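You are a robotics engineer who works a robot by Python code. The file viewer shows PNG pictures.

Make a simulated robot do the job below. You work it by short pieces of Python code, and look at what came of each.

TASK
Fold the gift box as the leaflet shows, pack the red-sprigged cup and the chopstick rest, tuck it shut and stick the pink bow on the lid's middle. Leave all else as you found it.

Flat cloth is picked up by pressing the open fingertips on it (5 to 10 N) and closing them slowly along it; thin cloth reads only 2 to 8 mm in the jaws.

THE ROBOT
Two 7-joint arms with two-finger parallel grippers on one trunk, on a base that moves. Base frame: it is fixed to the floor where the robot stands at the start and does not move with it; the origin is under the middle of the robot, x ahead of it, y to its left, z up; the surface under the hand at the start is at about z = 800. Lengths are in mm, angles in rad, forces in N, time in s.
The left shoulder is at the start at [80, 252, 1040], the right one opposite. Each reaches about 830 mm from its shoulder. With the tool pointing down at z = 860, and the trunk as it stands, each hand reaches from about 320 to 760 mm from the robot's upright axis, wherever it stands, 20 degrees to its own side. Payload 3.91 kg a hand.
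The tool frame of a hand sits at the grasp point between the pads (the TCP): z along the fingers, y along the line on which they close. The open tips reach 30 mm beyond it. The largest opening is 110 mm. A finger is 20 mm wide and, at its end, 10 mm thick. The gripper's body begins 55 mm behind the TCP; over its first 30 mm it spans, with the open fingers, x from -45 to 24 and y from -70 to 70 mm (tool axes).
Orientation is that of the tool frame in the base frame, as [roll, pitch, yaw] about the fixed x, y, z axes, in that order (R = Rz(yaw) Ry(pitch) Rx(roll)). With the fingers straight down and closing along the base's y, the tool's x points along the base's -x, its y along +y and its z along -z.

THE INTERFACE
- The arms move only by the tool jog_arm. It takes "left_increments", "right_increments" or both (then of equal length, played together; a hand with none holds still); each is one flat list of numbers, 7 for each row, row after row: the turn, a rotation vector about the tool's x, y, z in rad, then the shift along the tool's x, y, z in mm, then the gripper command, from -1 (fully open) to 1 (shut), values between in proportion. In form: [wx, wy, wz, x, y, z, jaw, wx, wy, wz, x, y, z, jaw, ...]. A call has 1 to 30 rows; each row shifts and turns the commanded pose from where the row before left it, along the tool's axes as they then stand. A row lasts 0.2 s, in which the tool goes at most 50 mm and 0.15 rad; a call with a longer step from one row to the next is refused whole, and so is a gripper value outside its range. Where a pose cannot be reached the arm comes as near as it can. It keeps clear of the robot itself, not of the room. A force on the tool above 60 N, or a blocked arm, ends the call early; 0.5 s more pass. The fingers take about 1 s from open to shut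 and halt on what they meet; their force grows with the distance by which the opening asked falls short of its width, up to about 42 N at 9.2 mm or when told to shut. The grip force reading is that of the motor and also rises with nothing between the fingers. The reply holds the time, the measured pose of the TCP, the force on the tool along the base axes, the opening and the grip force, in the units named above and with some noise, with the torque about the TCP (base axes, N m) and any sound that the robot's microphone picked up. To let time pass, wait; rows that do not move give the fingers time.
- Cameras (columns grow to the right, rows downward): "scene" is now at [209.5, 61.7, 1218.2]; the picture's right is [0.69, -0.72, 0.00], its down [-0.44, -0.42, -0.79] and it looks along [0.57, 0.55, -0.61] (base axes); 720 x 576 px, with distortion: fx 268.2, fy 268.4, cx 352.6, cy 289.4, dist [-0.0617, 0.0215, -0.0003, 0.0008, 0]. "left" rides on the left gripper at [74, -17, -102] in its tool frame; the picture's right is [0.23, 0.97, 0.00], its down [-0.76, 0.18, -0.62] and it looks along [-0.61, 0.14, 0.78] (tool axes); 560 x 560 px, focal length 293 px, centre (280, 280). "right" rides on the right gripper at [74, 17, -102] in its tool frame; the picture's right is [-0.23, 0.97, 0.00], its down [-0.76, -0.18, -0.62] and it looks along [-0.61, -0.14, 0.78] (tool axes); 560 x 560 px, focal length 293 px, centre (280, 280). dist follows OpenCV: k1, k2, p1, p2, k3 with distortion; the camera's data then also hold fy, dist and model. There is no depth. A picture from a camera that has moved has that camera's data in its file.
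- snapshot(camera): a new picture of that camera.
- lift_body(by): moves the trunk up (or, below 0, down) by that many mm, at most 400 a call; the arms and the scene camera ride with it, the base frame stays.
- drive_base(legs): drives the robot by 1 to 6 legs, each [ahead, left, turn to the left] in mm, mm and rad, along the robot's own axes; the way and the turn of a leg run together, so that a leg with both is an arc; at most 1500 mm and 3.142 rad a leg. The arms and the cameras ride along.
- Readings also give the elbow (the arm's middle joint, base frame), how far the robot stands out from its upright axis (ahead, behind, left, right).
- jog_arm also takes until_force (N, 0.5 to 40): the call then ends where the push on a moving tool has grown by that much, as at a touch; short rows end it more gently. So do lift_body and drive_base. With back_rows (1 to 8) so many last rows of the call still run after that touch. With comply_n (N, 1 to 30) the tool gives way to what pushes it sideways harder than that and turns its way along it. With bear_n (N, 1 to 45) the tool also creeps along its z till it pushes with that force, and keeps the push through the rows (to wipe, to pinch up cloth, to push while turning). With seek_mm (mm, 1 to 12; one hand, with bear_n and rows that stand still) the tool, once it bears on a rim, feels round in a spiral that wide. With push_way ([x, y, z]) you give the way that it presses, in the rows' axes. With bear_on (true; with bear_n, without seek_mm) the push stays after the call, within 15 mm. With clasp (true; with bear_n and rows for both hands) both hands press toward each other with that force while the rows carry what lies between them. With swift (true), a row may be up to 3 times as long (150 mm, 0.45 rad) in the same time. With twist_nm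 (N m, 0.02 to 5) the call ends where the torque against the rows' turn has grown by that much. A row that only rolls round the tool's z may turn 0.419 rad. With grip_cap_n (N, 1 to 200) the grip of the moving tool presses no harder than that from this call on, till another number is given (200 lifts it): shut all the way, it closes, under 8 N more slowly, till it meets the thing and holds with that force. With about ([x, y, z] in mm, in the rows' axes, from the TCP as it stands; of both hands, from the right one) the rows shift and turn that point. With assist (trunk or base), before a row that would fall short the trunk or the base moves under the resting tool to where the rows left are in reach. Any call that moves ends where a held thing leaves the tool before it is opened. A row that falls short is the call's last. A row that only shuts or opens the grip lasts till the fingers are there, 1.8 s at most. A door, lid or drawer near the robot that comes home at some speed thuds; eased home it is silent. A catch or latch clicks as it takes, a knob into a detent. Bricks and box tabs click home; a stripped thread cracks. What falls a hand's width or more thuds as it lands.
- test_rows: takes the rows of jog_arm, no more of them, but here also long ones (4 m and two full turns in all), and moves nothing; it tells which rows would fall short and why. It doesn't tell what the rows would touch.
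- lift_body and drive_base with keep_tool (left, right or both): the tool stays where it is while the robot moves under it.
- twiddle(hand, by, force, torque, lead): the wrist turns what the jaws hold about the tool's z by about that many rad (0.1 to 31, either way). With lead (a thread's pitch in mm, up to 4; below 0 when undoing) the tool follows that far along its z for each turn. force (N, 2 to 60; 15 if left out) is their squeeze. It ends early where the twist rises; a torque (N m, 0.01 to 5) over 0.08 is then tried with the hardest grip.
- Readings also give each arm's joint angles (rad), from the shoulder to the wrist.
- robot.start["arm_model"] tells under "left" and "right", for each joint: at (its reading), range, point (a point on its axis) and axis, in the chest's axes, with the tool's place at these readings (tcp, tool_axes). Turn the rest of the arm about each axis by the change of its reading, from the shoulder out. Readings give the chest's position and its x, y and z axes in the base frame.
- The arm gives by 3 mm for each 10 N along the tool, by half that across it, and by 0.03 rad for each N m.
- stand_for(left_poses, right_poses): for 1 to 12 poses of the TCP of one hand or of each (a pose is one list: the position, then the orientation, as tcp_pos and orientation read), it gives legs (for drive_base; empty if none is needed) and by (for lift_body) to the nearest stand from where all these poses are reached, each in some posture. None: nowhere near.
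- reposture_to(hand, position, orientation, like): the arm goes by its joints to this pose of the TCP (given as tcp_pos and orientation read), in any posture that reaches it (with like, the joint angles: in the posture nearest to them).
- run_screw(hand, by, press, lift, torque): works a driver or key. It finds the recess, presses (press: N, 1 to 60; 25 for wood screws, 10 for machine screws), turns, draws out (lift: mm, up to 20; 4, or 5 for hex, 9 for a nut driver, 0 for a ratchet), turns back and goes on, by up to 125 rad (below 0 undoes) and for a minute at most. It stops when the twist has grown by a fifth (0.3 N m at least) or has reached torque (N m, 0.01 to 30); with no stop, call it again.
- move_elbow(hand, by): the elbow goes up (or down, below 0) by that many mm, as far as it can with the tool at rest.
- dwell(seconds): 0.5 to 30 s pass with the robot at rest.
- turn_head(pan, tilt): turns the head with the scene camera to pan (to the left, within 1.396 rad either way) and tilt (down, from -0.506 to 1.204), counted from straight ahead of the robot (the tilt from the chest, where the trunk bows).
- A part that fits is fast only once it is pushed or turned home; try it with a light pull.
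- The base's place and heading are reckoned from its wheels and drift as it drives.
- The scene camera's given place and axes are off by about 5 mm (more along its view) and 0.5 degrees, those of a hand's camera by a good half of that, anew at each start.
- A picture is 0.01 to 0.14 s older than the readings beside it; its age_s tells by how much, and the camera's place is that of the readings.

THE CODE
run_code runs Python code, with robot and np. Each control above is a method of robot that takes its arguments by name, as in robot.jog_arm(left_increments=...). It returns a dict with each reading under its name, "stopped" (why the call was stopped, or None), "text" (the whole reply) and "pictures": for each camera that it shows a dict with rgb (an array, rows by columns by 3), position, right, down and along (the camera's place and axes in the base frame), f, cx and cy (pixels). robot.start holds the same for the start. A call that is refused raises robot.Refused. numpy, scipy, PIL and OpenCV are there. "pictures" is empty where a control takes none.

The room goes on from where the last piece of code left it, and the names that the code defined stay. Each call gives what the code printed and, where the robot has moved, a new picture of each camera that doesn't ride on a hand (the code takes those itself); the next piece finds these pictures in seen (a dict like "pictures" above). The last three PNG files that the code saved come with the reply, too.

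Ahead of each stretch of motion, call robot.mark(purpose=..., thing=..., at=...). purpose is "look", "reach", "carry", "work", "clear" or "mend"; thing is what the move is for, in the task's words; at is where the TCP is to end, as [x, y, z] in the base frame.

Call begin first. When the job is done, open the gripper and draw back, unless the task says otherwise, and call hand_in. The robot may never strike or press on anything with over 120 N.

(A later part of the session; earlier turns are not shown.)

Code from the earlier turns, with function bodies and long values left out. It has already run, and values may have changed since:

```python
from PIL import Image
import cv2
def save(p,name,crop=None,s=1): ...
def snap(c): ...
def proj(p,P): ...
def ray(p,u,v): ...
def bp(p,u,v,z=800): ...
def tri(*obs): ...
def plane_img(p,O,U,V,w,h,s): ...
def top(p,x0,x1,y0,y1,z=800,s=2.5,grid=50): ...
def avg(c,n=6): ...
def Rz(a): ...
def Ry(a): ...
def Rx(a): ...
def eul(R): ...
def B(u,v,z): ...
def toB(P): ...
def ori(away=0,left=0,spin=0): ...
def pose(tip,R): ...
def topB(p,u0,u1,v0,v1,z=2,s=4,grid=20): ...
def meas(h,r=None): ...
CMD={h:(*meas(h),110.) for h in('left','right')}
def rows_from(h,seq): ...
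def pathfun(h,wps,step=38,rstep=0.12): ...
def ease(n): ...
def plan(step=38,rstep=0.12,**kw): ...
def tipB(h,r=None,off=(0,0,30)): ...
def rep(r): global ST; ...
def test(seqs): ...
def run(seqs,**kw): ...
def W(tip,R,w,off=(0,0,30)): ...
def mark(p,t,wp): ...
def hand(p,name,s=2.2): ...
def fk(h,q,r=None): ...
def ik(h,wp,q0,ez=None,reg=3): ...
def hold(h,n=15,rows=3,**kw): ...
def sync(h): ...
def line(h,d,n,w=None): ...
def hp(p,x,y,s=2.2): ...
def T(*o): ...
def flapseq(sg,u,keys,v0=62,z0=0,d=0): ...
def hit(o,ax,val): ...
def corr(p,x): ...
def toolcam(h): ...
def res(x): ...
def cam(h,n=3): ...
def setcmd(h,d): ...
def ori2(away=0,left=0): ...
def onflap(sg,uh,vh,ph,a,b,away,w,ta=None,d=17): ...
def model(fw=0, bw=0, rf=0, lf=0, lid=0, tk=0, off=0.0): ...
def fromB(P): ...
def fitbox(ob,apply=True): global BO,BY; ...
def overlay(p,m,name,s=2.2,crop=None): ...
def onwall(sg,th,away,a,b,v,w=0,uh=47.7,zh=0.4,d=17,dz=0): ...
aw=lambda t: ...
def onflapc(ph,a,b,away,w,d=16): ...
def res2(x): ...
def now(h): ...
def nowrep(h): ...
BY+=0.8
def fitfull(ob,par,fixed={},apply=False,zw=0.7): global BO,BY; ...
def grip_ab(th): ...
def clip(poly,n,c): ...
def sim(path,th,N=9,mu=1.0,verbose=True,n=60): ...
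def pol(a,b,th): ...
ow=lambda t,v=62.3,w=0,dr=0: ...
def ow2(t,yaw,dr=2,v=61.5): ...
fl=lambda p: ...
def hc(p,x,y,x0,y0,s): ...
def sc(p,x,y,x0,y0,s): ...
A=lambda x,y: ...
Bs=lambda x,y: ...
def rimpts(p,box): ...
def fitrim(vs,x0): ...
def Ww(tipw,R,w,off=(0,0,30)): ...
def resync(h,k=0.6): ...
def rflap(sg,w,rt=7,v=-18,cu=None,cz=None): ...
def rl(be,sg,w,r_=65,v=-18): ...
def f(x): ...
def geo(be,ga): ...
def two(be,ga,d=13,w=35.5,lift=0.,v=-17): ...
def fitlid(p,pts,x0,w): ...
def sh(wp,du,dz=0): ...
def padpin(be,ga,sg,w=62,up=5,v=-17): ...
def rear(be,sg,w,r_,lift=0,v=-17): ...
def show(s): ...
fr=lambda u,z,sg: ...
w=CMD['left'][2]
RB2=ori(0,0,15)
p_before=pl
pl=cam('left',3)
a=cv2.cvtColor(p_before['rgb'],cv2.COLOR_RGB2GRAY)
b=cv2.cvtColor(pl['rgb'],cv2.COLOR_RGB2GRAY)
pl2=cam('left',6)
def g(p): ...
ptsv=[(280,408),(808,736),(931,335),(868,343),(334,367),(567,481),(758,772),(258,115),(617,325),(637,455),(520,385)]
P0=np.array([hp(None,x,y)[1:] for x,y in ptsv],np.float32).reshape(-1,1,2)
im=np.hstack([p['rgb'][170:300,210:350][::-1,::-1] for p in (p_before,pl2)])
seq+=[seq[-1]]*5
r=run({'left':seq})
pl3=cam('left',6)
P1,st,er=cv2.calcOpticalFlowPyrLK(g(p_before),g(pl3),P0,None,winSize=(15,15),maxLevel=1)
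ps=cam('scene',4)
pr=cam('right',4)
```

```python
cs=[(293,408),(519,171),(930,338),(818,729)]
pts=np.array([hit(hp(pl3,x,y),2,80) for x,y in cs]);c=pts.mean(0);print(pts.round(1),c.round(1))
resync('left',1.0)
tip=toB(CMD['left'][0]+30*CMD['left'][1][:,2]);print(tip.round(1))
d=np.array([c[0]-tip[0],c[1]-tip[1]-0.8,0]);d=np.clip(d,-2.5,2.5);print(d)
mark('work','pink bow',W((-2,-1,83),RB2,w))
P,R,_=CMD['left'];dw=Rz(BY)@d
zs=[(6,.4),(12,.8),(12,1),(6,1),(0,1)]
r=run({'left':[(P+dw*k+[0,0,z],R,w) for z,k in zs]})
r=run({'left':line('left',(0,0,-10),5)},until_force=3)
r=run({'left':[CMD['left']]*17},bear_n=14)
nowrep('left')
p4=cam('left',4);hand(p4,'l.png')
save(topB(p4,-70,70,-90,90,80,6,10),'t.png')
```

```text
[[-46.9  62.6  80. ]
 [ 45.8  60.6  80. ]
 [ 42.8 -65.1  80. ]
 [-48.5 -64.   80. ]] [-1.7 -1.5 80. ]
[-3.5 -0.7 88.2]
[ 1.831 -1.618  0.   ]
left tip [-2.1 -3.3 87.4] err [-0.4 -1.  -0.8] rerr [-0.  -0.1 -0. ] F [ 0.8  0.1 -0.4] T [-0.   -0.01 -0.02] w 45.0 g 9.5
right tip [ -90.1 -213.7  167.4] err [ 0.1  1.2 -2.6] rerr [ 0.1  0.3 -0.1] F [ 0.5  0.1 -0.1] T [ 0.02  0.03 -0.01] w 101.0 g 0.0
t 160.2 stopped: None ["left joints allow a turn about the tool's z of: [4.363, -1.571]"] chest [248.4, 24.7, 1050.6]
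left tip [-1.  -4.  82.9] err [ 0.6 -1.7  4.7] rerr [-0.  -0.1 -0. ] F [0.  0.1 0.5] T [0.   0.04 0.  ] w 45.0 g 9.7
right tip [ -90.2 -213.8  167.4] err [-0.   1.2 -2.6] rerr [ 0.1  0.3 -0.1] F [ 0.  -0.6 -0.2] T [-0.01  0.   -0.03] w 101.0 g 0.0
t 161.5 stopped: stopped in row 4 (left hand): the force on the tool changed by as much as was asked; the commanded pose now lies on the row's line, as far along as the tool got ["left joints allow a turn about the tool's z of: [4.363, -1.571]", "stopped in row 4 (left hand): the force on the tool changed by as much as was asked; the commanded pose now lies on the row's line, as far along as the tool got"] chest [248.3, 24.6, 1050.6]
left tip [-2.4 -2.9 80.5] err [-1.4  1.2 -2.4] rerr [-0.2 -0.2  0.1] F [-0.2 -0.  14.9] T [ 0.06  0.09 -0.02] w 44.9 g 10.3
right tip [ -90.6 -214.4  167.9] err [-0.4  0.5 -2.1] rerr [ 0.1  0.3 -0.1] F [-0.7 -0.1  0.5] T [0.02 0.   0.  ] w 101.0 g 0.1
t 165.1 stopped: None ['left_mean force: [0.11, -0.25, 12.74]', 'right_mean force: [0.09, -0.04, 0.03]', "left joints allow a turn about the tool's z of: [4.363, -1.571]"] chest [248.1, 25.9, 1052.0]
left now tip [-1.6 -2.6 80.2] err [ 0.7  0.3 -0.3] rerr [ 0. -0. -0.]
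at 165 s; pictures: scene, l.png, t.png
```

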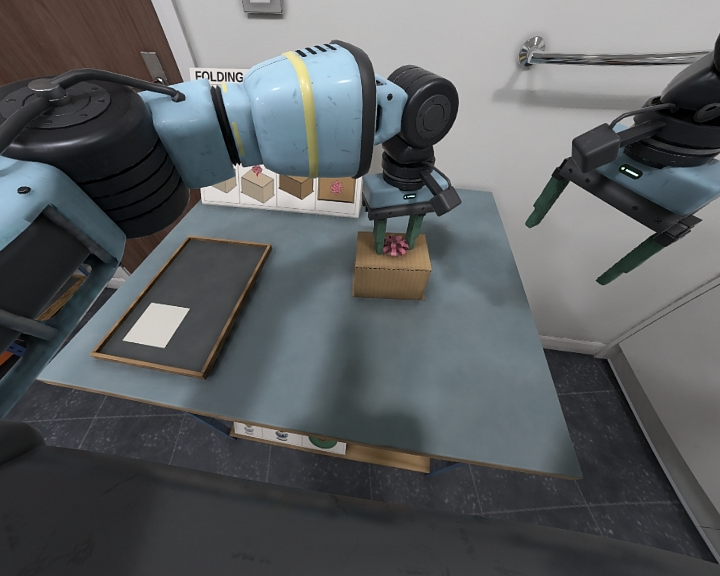

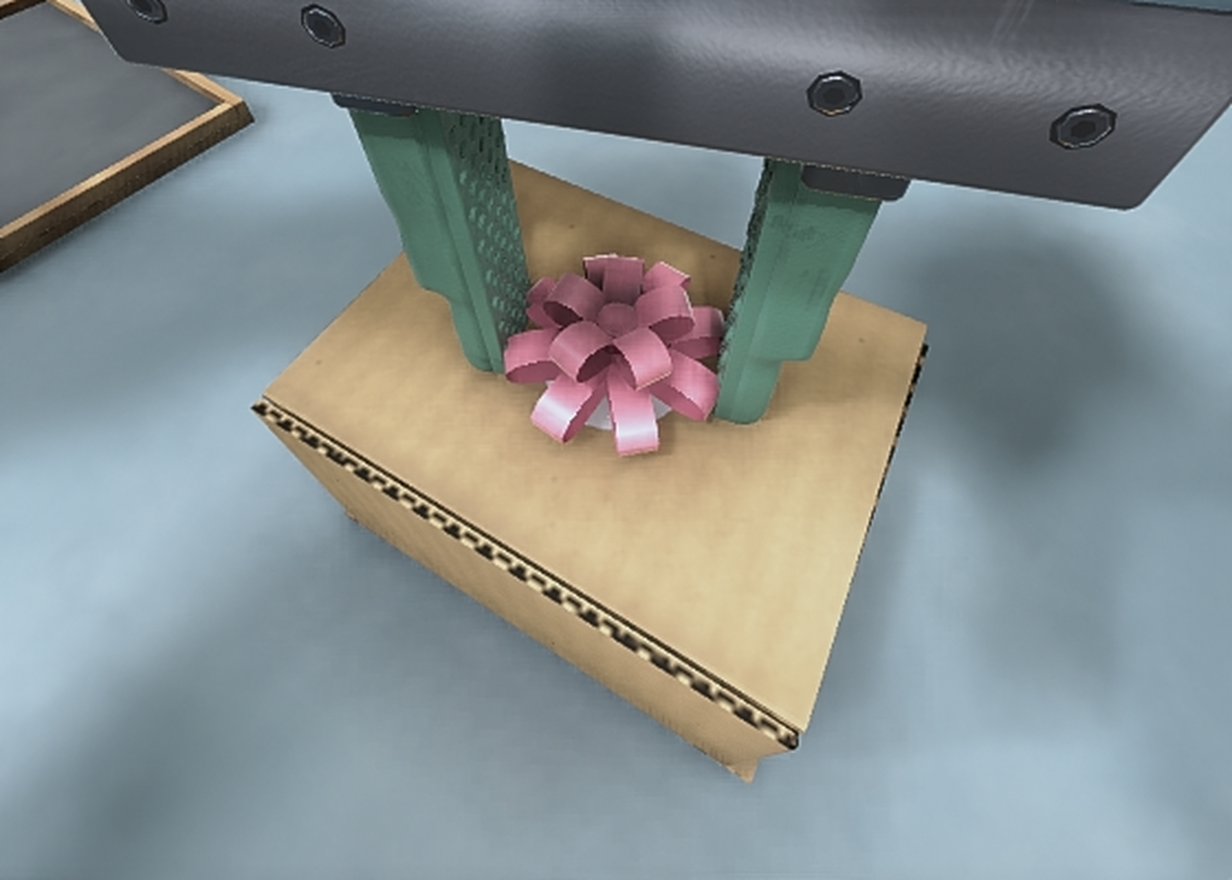

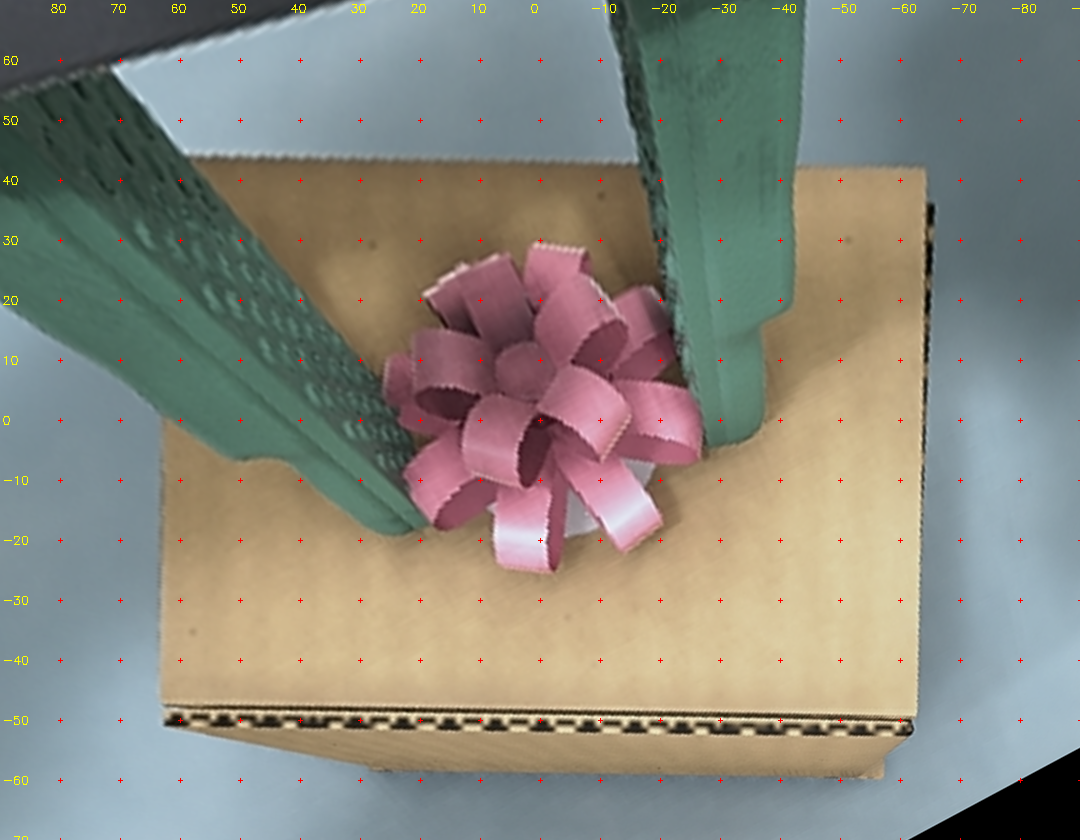

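```python
P,R,_=CMD['left']
yv=R[:,1].copy();yv[2]=0;yv/=np.linalg.norm(yv)
if yv@(Rz(BY)@[0,1,0])<0: yv=-yv
up=np.array([0,0,1.])
seq=[(P+up*4,R,0.),(P+up*7,R,0.),(P+up*7,R,53.),(P+up*7,R,53.),(P+up*11.5,R,53.)]
r=run({'left':seq})
nowrep('left')
p5=cam('left',4);s5=cam('scene',4)
r=run({'left':[(P+up*11.5+yv*k,R,53.) for k in (2.5,4.5,6.5,6.5,6.5,6.5)]})
nowrep('left')
p6=cam('left',4);s6=cam('scene',4)
save(topB(p5,-70,70,-90,90,80,6,10),'t5.png')
save(topB(p6,-70,70,-90,90,80,6,10),'t6.png')
a=g(s5);b=g(s6);save({'rgb':np.dstack([a,b,b])},'d.png',(335,185,455,310),7)
```

```text
left tip [-3.7 -2.9 85.4] err [-1.3 -0.1 -6.6] rerr [ 0.1  0.2 -0.7] F [ 0.  -0.6  0.2] T [-0.01 -0.01  0.03] w 52.8 g 0.1
right tip [ -90.9 -214.   168.1] err [-0.7  0.9 -1.9] rerr [ 0.1  0.3 -0.1] F [-0.2 -0.6  0.3] T [0.03 0.01 0.02] w 101.0 g 0.1
t 166.6 stopped: None ["left joints allow a turn about the tool's z of: [4.363, -1.571]"] chest [248.7, 24.2, 1051.8]
left now tip [-2.  -1.4 85.1] err [ 0.4  1.4 -6.9] rerr [ 0.2  0.1 -0.6]
left tip [-3.8  3.5 84.2] err [ 0.4 -0.  -7.8] rerr [ 0.2  0.2 -0.6] F [0.5 0.9 0. ] T [-0.02  0.01  0.  ] w 52.8 g 0.0
right tip [ -90.8 -214.1  167.9] err [-0.6  0.9 -2.1] rerr [ 0.1  0.3 -0.1] F [ 0.8 -0.3  0.2] T [-0.03  0.04  0.04] w 101.0 g 0.0
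t 167.9 stopped: None ['left_mean force: [0.08, -0.1, 0.01]', 'right_mean force: [0.16, -0.31, -0.51]', "left joints allow a turn about the tool's z of: [4.363, -1.571]"] chest [248.8, 24.3, 1051.8]
left now tip [-2.   6.  84.3] err [ 2.1  2.6 -7.7] rerr [ 0.   0.2 -0.6]
at 168 s; pictures: scene, t5.png, t6.png, d.png
```

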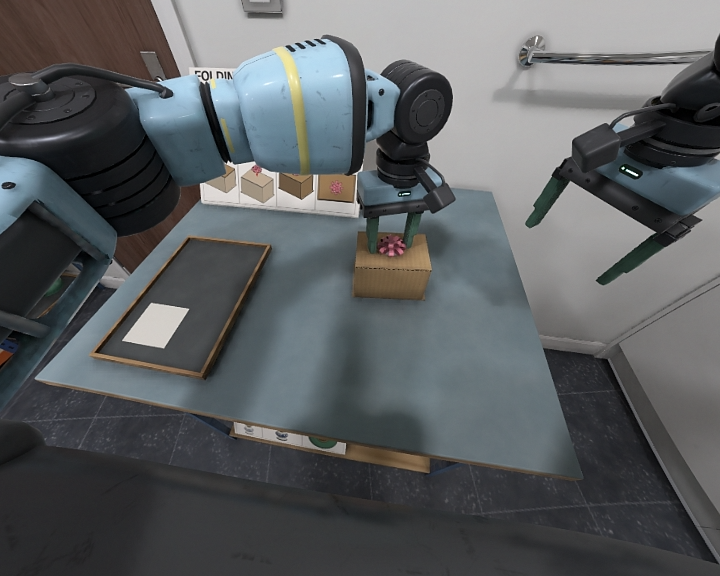

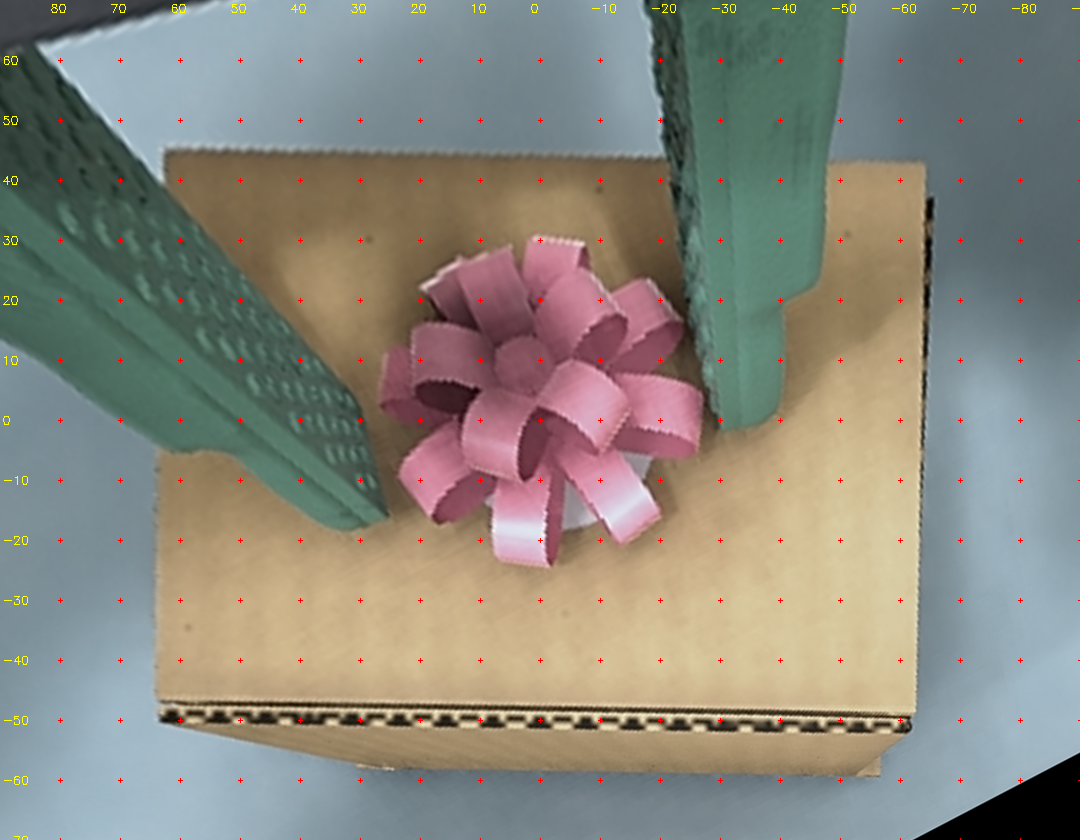

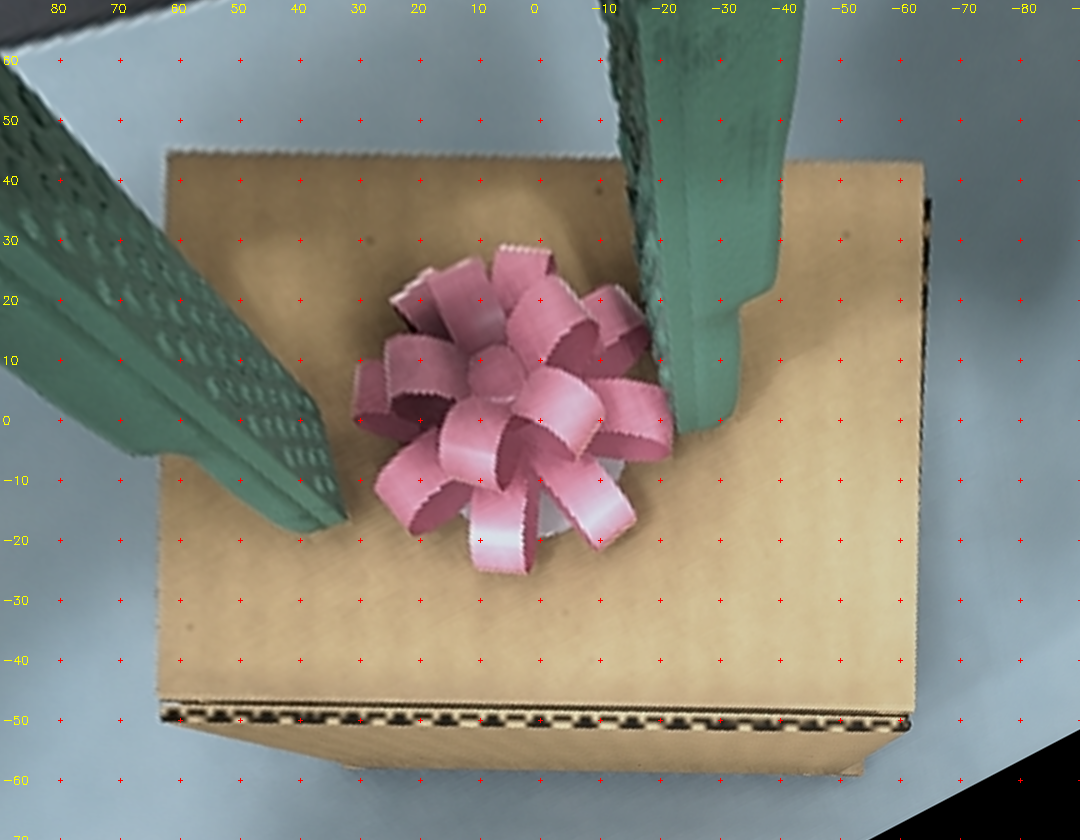

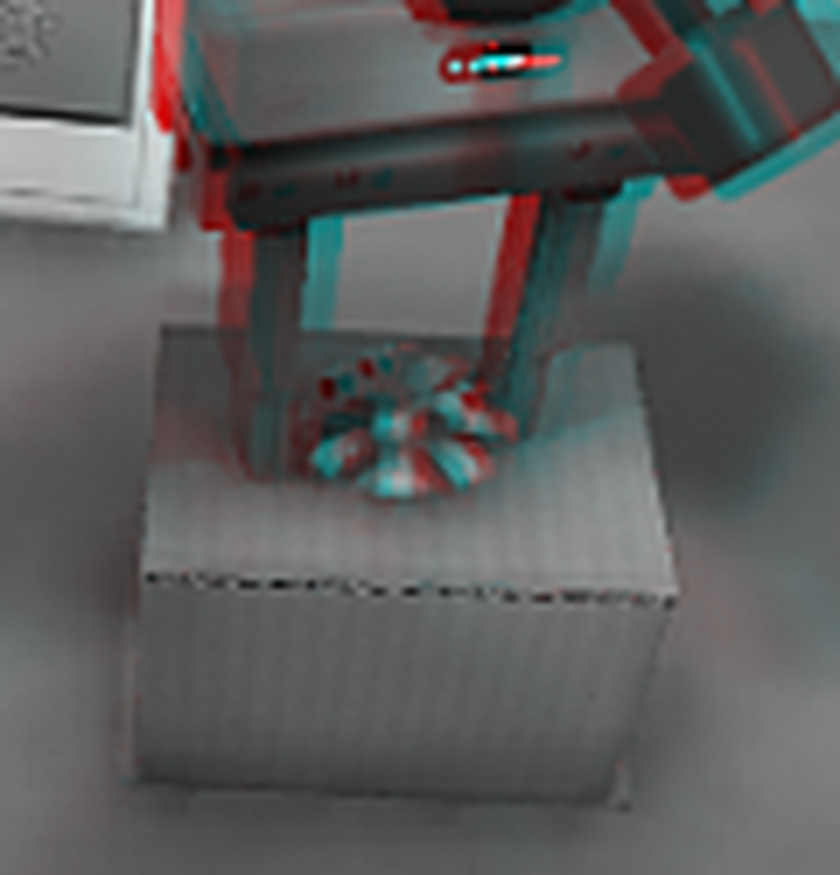

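```python
import os,glob
print(sorted([(round(os.path.getmtime(f))%100000,f) for f in glob.glob('*.png')]))
s7=cam('scene',12)
save(s7,'a.png',(195,140,370,220),8)
save(s7,'b.png',(85,230,280,385),6)
im=Image.open('s_all.png').crop((280,90,560,330)).resize((1400,1200),Image.LANCZOS);im.save('c.png')
```

```text
[(7859, 'leaf.png'), (7885, 't2.png'), (8735, 'b.png'), (9478, 'a.png'), (9500, 's_all.png'), (9582, 'c.png'), (9610, 's.png'), (9612, 'r.png'), (9647, 'l.png'), (9647, 't.png'), (9669, 't5.png'), (9670, 'd.png'), (9670, 't6.png')]
at 168 s; pictures: a.png, b.png, c.png
```

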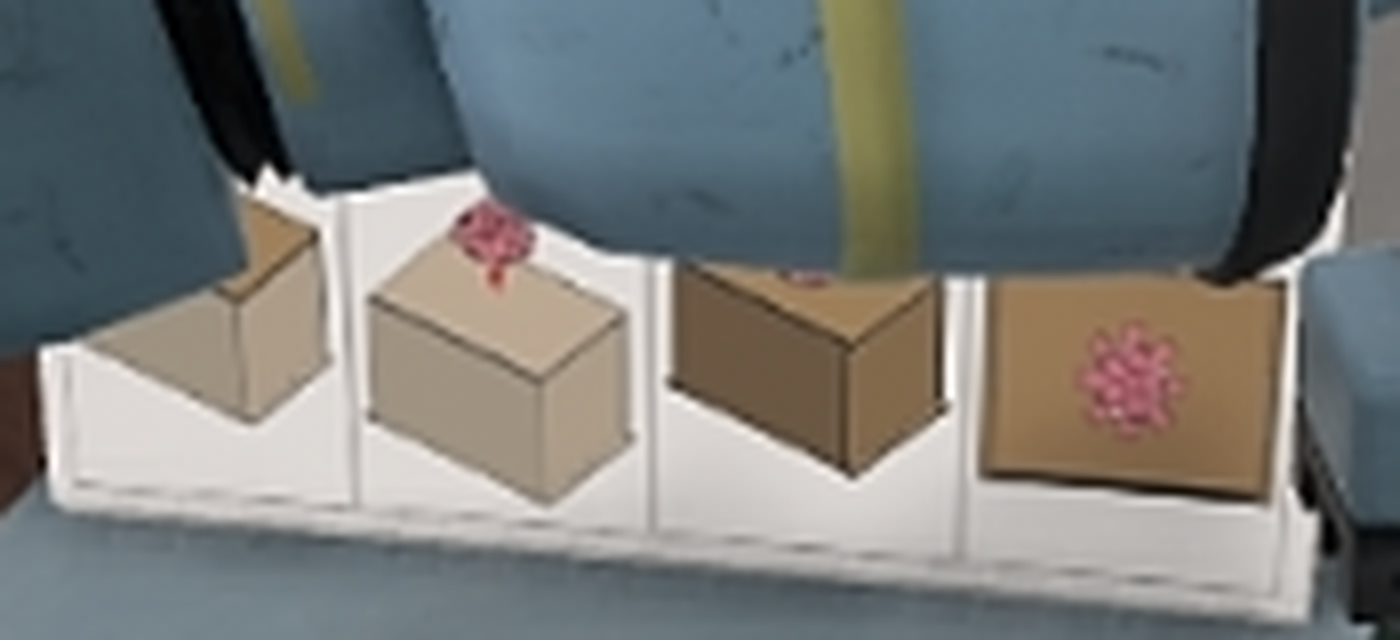

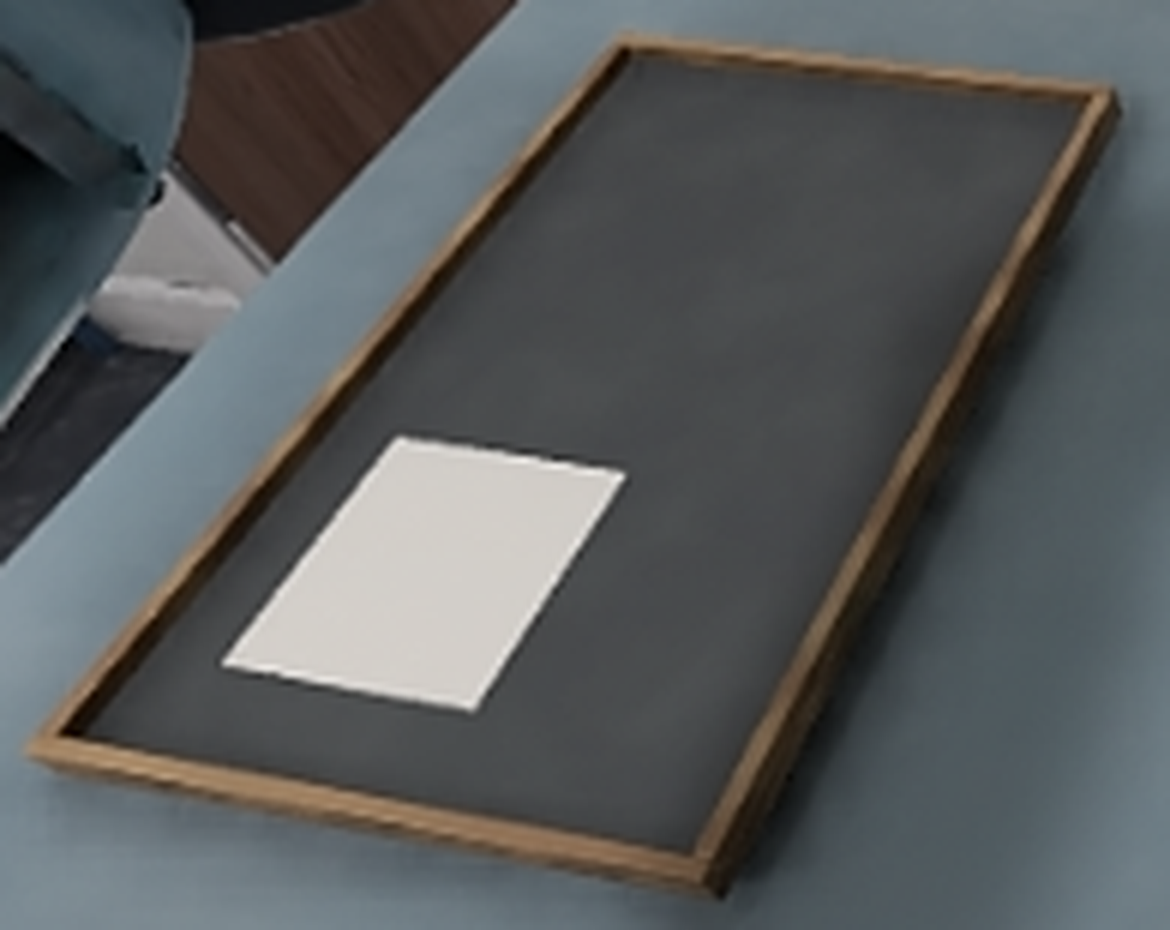

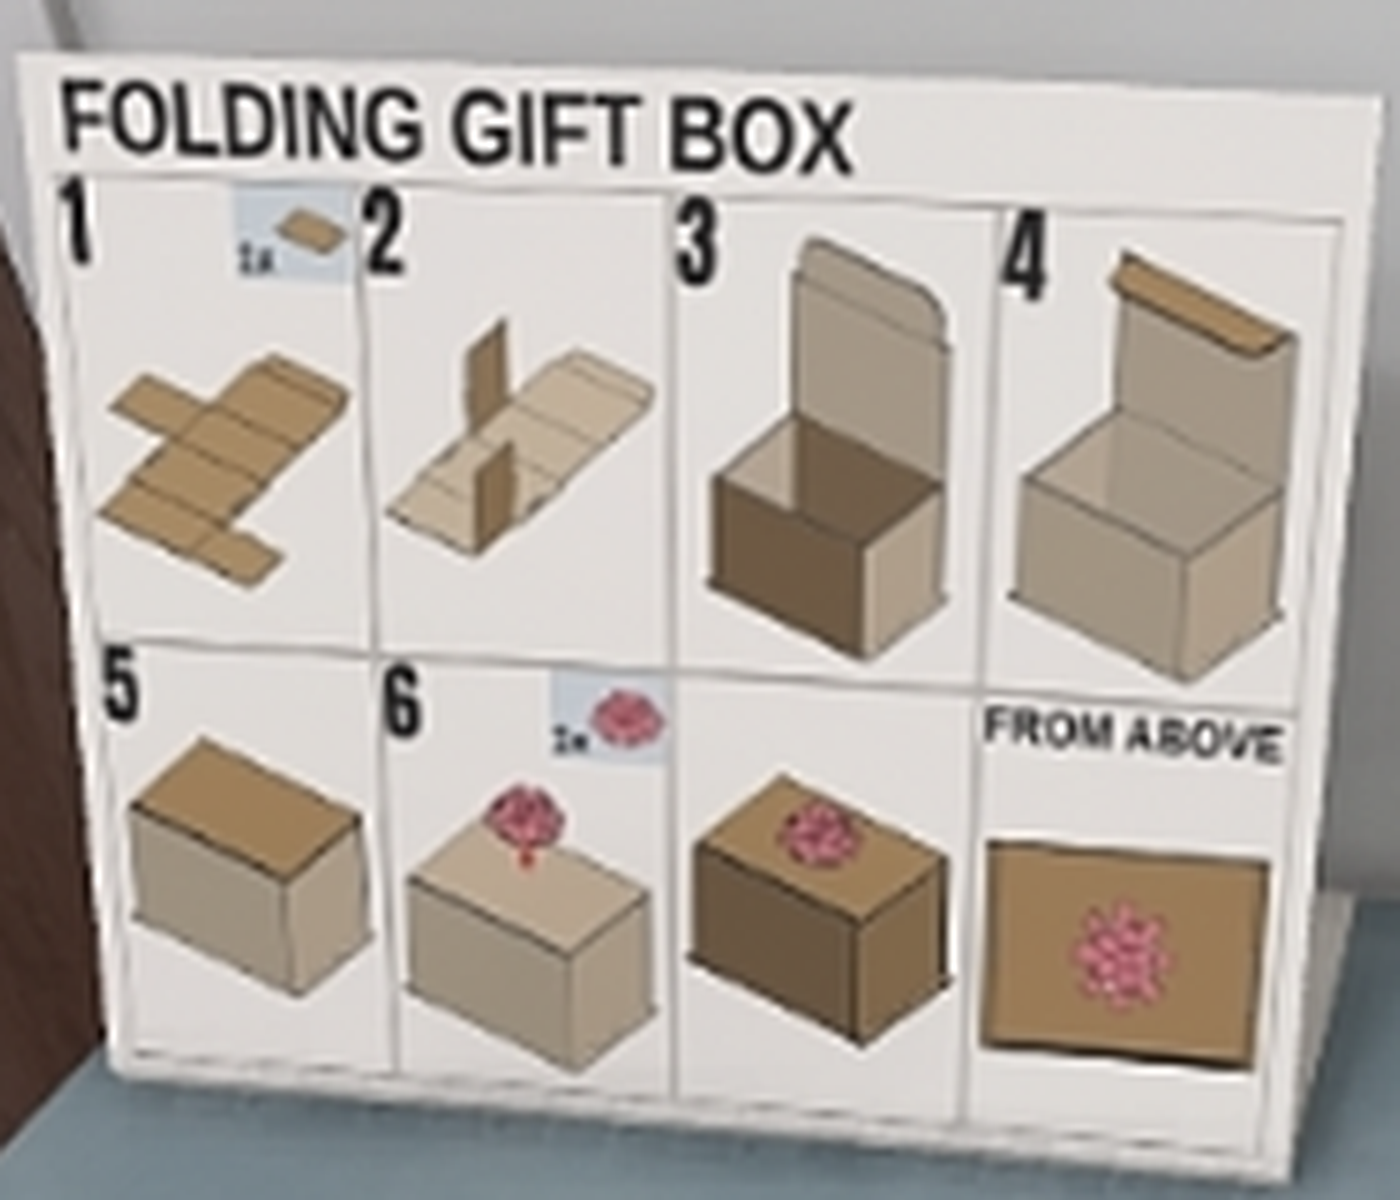

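```python
resync('left',1.0)
mark('mend','pink bow',W((-2,0,85),RB2,w))
P,R,_=CMD['left']
Pc=P-yv*3.6
r=run({'left':[(Pc,R,53.),(Pc,R,0.),(Pc,R,0.)]},grip_cap_n=8)
nowrep('left')
dw=Rz(BY)@np.array([0.4,-2.4,0])
zs=[(6,.1),(18,.4),(30,.7),(30,1),(18,1),(8,1),(3,1),(1,1)]
r=run({'left':[(Pc+dw*k+up*z,R,0.) for z,k in zs]})
nowrep('left')
p7=cam('left',4);save(topB(p7,-70,70,-90,90,80,6,10),'t.png')
```

```text
left tip [-3.6 -0.2 85.2] err [-2.5 -2.7  0.9] rerr [ 0.1 -0.1  0.4] F [ 0.7 -0.3  0.6] T [-0.01  0.02 -0.01] w 45.4 g 5.4
right tip [ -90.9 -214.   167.9] err [-0.7  0.9 -2.1] rerr [ 0.1  0.3 -0.1] F [-0.  -0.5 -0.2] T [-0.01  0.02  0.01] w 101.0 g 0.0
t 169.0 stopped: None ['left_mean force: [0.33, -0.06, 0.28]', 'right_mean force: [0.28, 0.08, 0.53]', "left joints allow a turn about the tool's z of: [4.363, -1.571]"] chest [248.8, 24.2, 1051.8]
left now tip [-1.7  0.9 85. ] err [-0.6 -1.6  0.7] rerr [0.  0.  0.4]
left tip [-3.5 -2.4 84.8] err [-2.9 -2.6 -0.5] rerr [ 0.1 -0.1  0.4] F [-0.3  1.1 -0.4] T [ 0.01 -0.03  0.  ] w 45.4 g 5.2
right tip [ -90.7 -214.   168.1] err [-0.6  1.  -1.9] rerr [ 0.1  0.3 -0.1] F [ 1.  -0.6  0. ] T [-0.04 -0.01  0.03] w 101.0 g 0.1
t 170.9 stopped: None ["left joints allow a turn about the tool's z of: [4.363, -1.571]"] chest [249.5, 25.6, 1049.6]
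left now tip [-2.  -1.6 86. ] err [-1.3 -1.7  0.7] rerr [ 0.1 -0.   0.4]
at 171 s; pictures: scene, t.png
```

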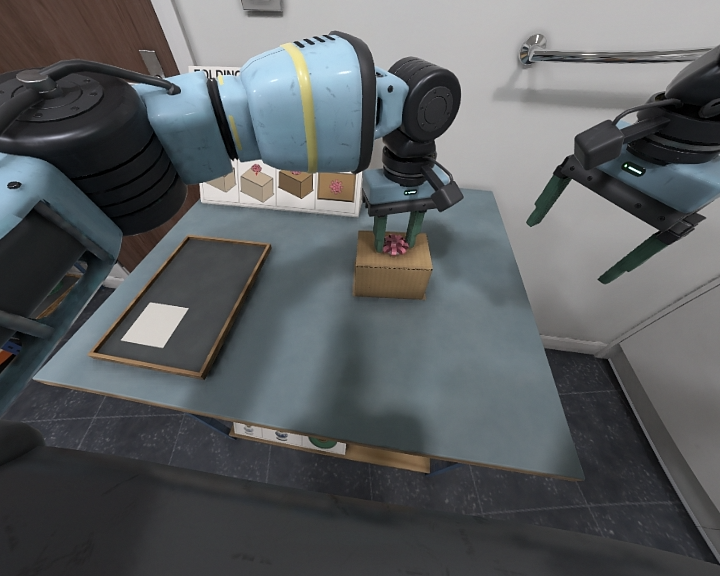

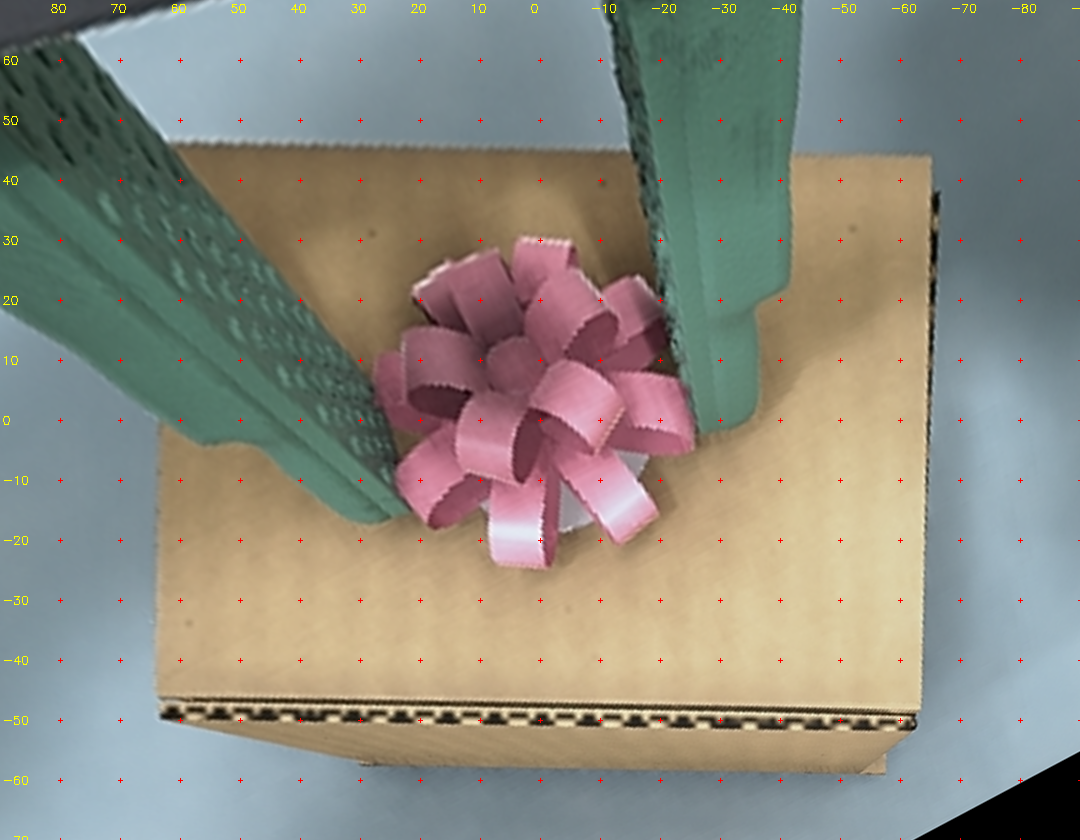

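```python
mark('work','pink bow',W((-2,-1,99),RB2,w))
P,R,_=CMD['left']
seq=[(P-up*0.6,R,55.),(P-up*0.6,R,55.),(P+up*8,R,55.),(P+up*20,R,55.),(P+up*27,R,55.),(P+up*27,R,0.)]
r=run({'left':seq},grip_cap_n=20)
nowrep('left')
p8=cam('left',4);hand(p8,'l.png')
r=run({'left':line('left',(0,0,-21),7)},until_force=3)
nowrep('left')
p9=cam('left',4);hand(p9,'l2.png')
ps=cam('scene',4);save(ps,'s.png',(335,185,455,310),7)
```

```text
left tip [ -2.6  -3.  111.8] err [-2.  -3.1 -0.5] rerr [ 0.1 -0.1  0.4] F [-0.5  0.3 -1.1] T [ 0.01 -0.   -0.02] w 0.1 g 0.0
right tip [ -90.8 -214.1  167.9] err [-0.6  0.9 -2.1] rerr [ 0.1  0.3 -0.1] F [ 0.4  0.5 -0.4] T [-0.01 -0.04 -0.02] w 101.0 g 0.0
t 175.2 stopped: None ["left joints allow a turn about the tool's z of: [4.363, -1.571]"] chest [249.5, 25.5, 1049.6]
left now tip [ -0.8  -2.7 111.6] err [-0.2 -2.8 -0.7] rerr [ 0.1 -0.   0.3]
left tip [ -2.8  -4.2 102. ] err [-2.1 -4.3 10.7] rerr [ 0.1 -0.1  0.4] F [ 0.2 -0.1  0. ] T [0.03 0.01 0.  ] w 0.1 g 0.0
right tip [ -90.8 -213.9  167.9] err [-0.7  1.  -2.1] rerr [ 0.1  0.3 -0.1] F [-0.3 -0.3  0.3] T [-0.02 -0.    0.02] w 101.0 g 0.1
t 176.8 stopped: stopped in row 5 (left hand): the force on the tool changed by as much as was asked; the commanded pose now lies on the row's line, as far along as the tool got ["left joints allow a turn about the tool's z of: [4.363, -1.571]", "stopped in row 5 (left hand): the force on the tool changed by as much as was asked; the commanded pose now lies on the row's line, as far along as the tool got"] chest [249.5, 25.5, 1049.6]
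left now tip [ -1.8  -2.6 101.8] err [ 0.9  1.5 -0.2] rerr [0. 0. 0.]
at 177 s; pictures: scene, l.png, l2.png, s.png
```

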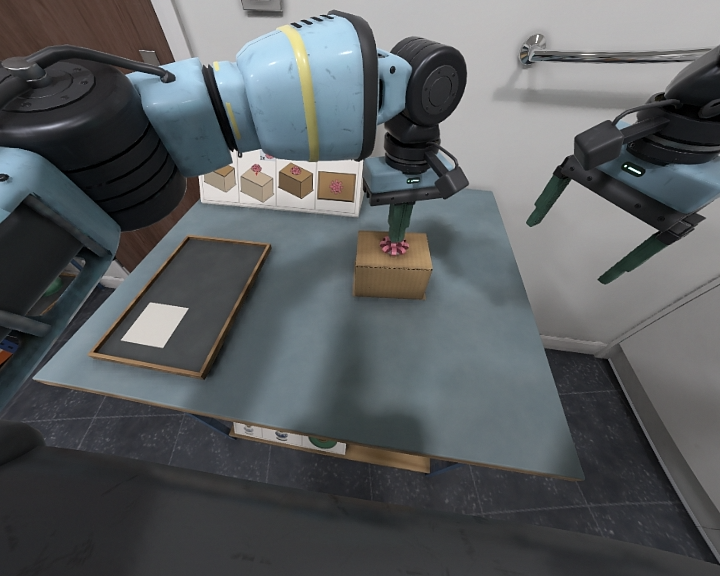

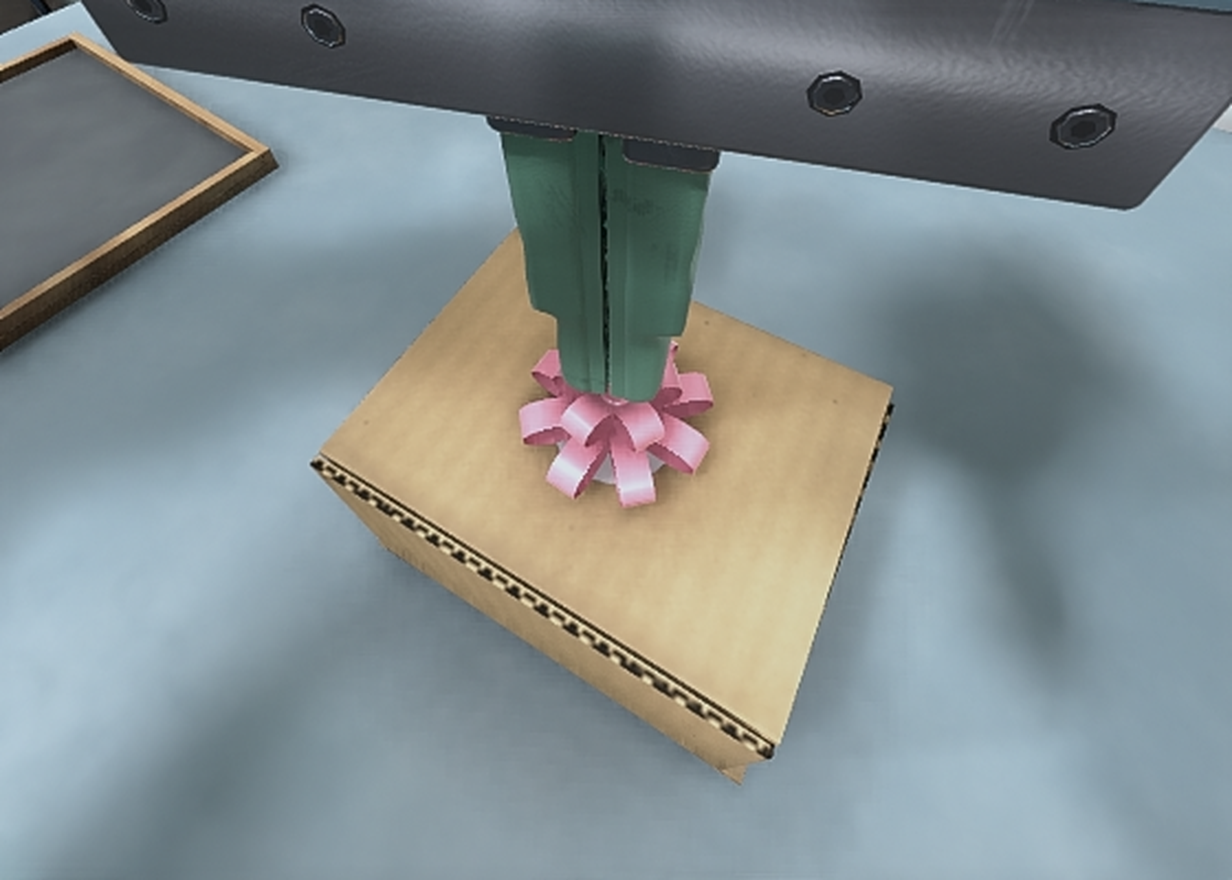

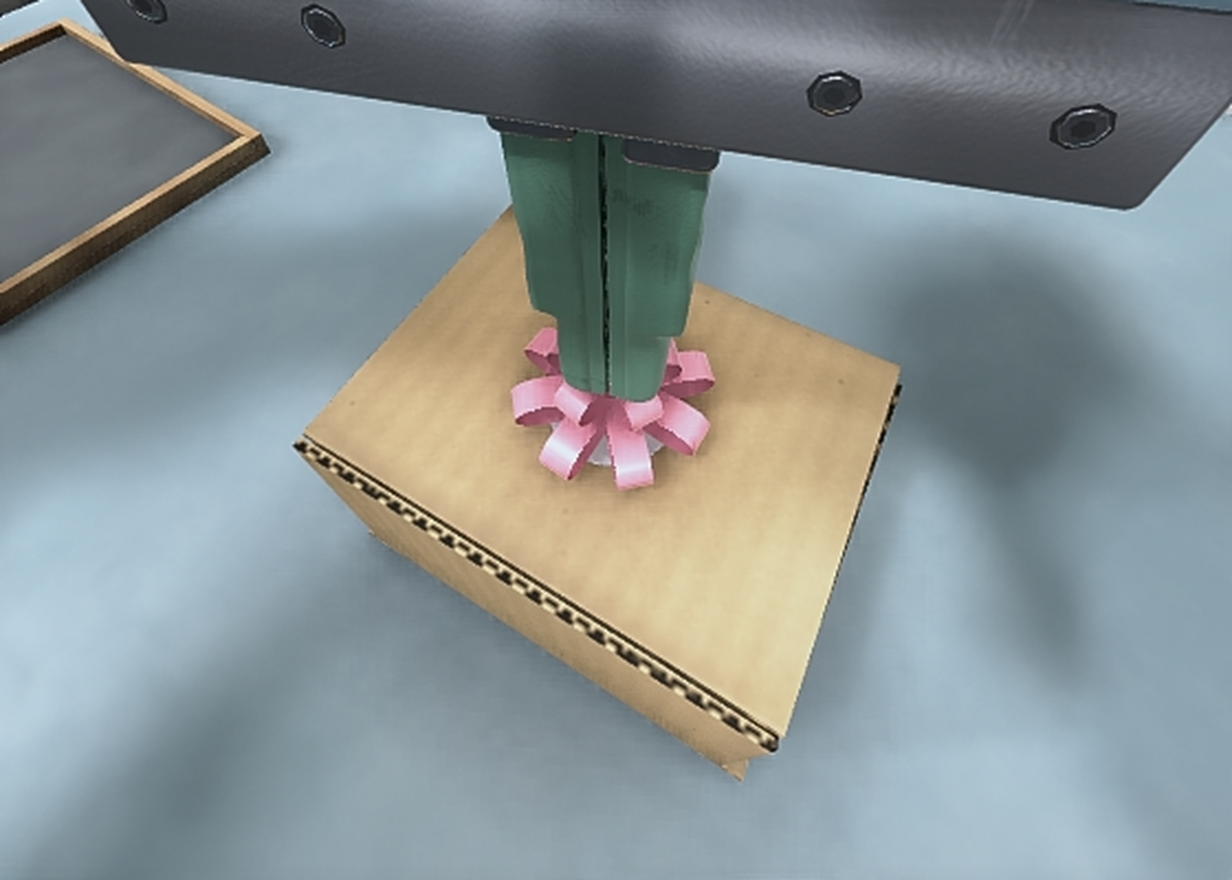

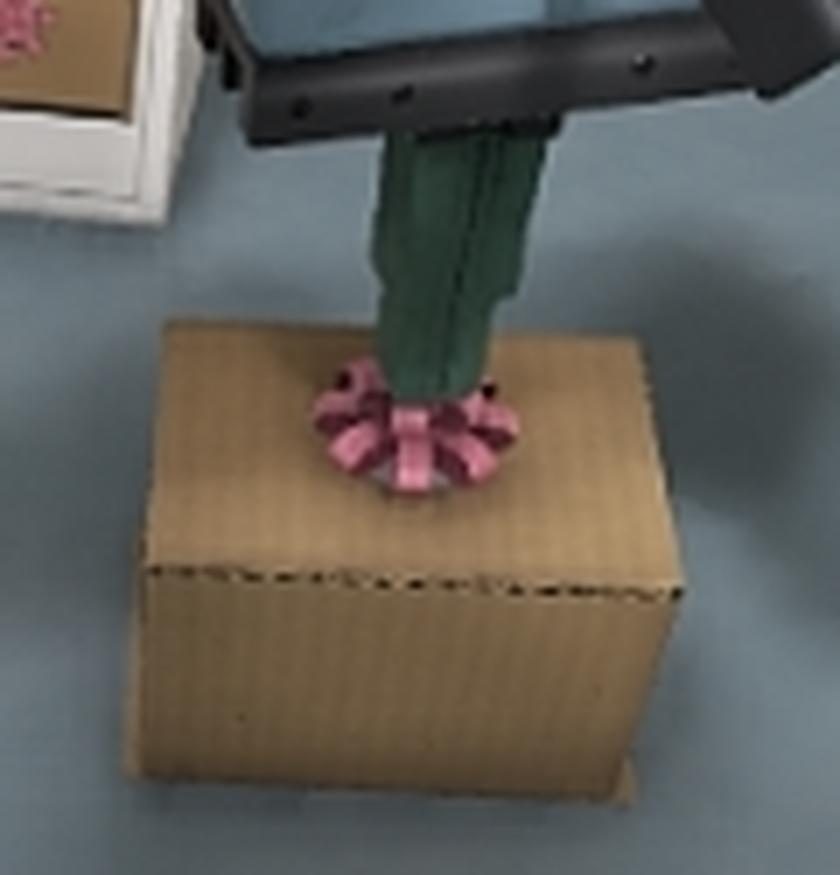

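```python
r=run({'left':[CMD['left']]*17},bear_n=17)
print(r['text'][-500:]); print([k for k in r.keys()])
nowrep('left')
p10=cam('left',4);hand(p10,'l.png')
a=g(p9);b=g(p10);hand({'rgb':np.dstack([a,b,b])},'d.png')
```

```text
left tip [ -3.   -4.3 101.8] err [-0.3 -0.  -0.2] rerr [-0.1 -0.1 -0.1] F [ 1.3  0.8 16.1] T [ 0.08  0.09 -0.02] w 0.1 g 0.1
right tip [ -91.6 -214.6  168.5] err [-1.5  0.4 -1.5] rerr [ 0.1  0.3 -0.1] F [0.1 0.1 0.9] T [-0.04 -0.03  0.02] w 101.0 g 0.1
t 180.3 stopped: None ['left_mean force: [0.31, 1.05, 16.07]', 'right_mean force: [0.22, -0.12, 0.13]', "left joints allow a turn about the tool's z of: [4.363, -1.571]"] chest [248.9, 25.7, 1050.2]
_opening: 101.0
right_grip_force: 0.1
right_joint angles: [2.658, 0.81, -1.775, 1.826, -1.265, 1.595, -1.192]
right_elbow: [565.0, -399.9, 1153.4]
left joints allow a turn about the tool's z of: [4.363, -1.571]
trunk travel left (down, up): [-299.0, 215.0]
robot x, y, heading: [189.0, 13.7, 0.166]
stands out: [629.0, 316.0, 316.0, 545.0]
chest position: [248.9, 25.7, 1050.2]
chest axes: [[0.8215, 0.1384, -0.5531], [-0.1662, 0.9861, -0.0001], [0.5454, 0.092, 0.8331]]
head pan, tilt: [0.122, 0.88]
['stopped', 'text', 'clock', 'left_tcp_pos', 'left_orientation', 'left_force', 'left_mean force', 'left_torque', 'left_opening', 'left_grip_force', 'left_joint angles', 'left_elbow', 'right_tcp_pos', 'right_orientation', 'right_force', 'right_mean force', 'right_torque', 'right_opening', 'right_grip_force', 'right_joint angles', 'right_elbow', "left joints allow a turn about the tool's z of", 'trunk travel left (down, up)', 'robot x, y, heading', 'stands out', 'chest position', 'chest axes', 'head pan, tilt', 'pictures']
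left now tip [ -1.7  -3.5 101.3] err [ 1.3  0.8 -0.5] rerr [-0.1 -0.   0.2]
at 180 s; pictures: scene, l.png, d.png
```

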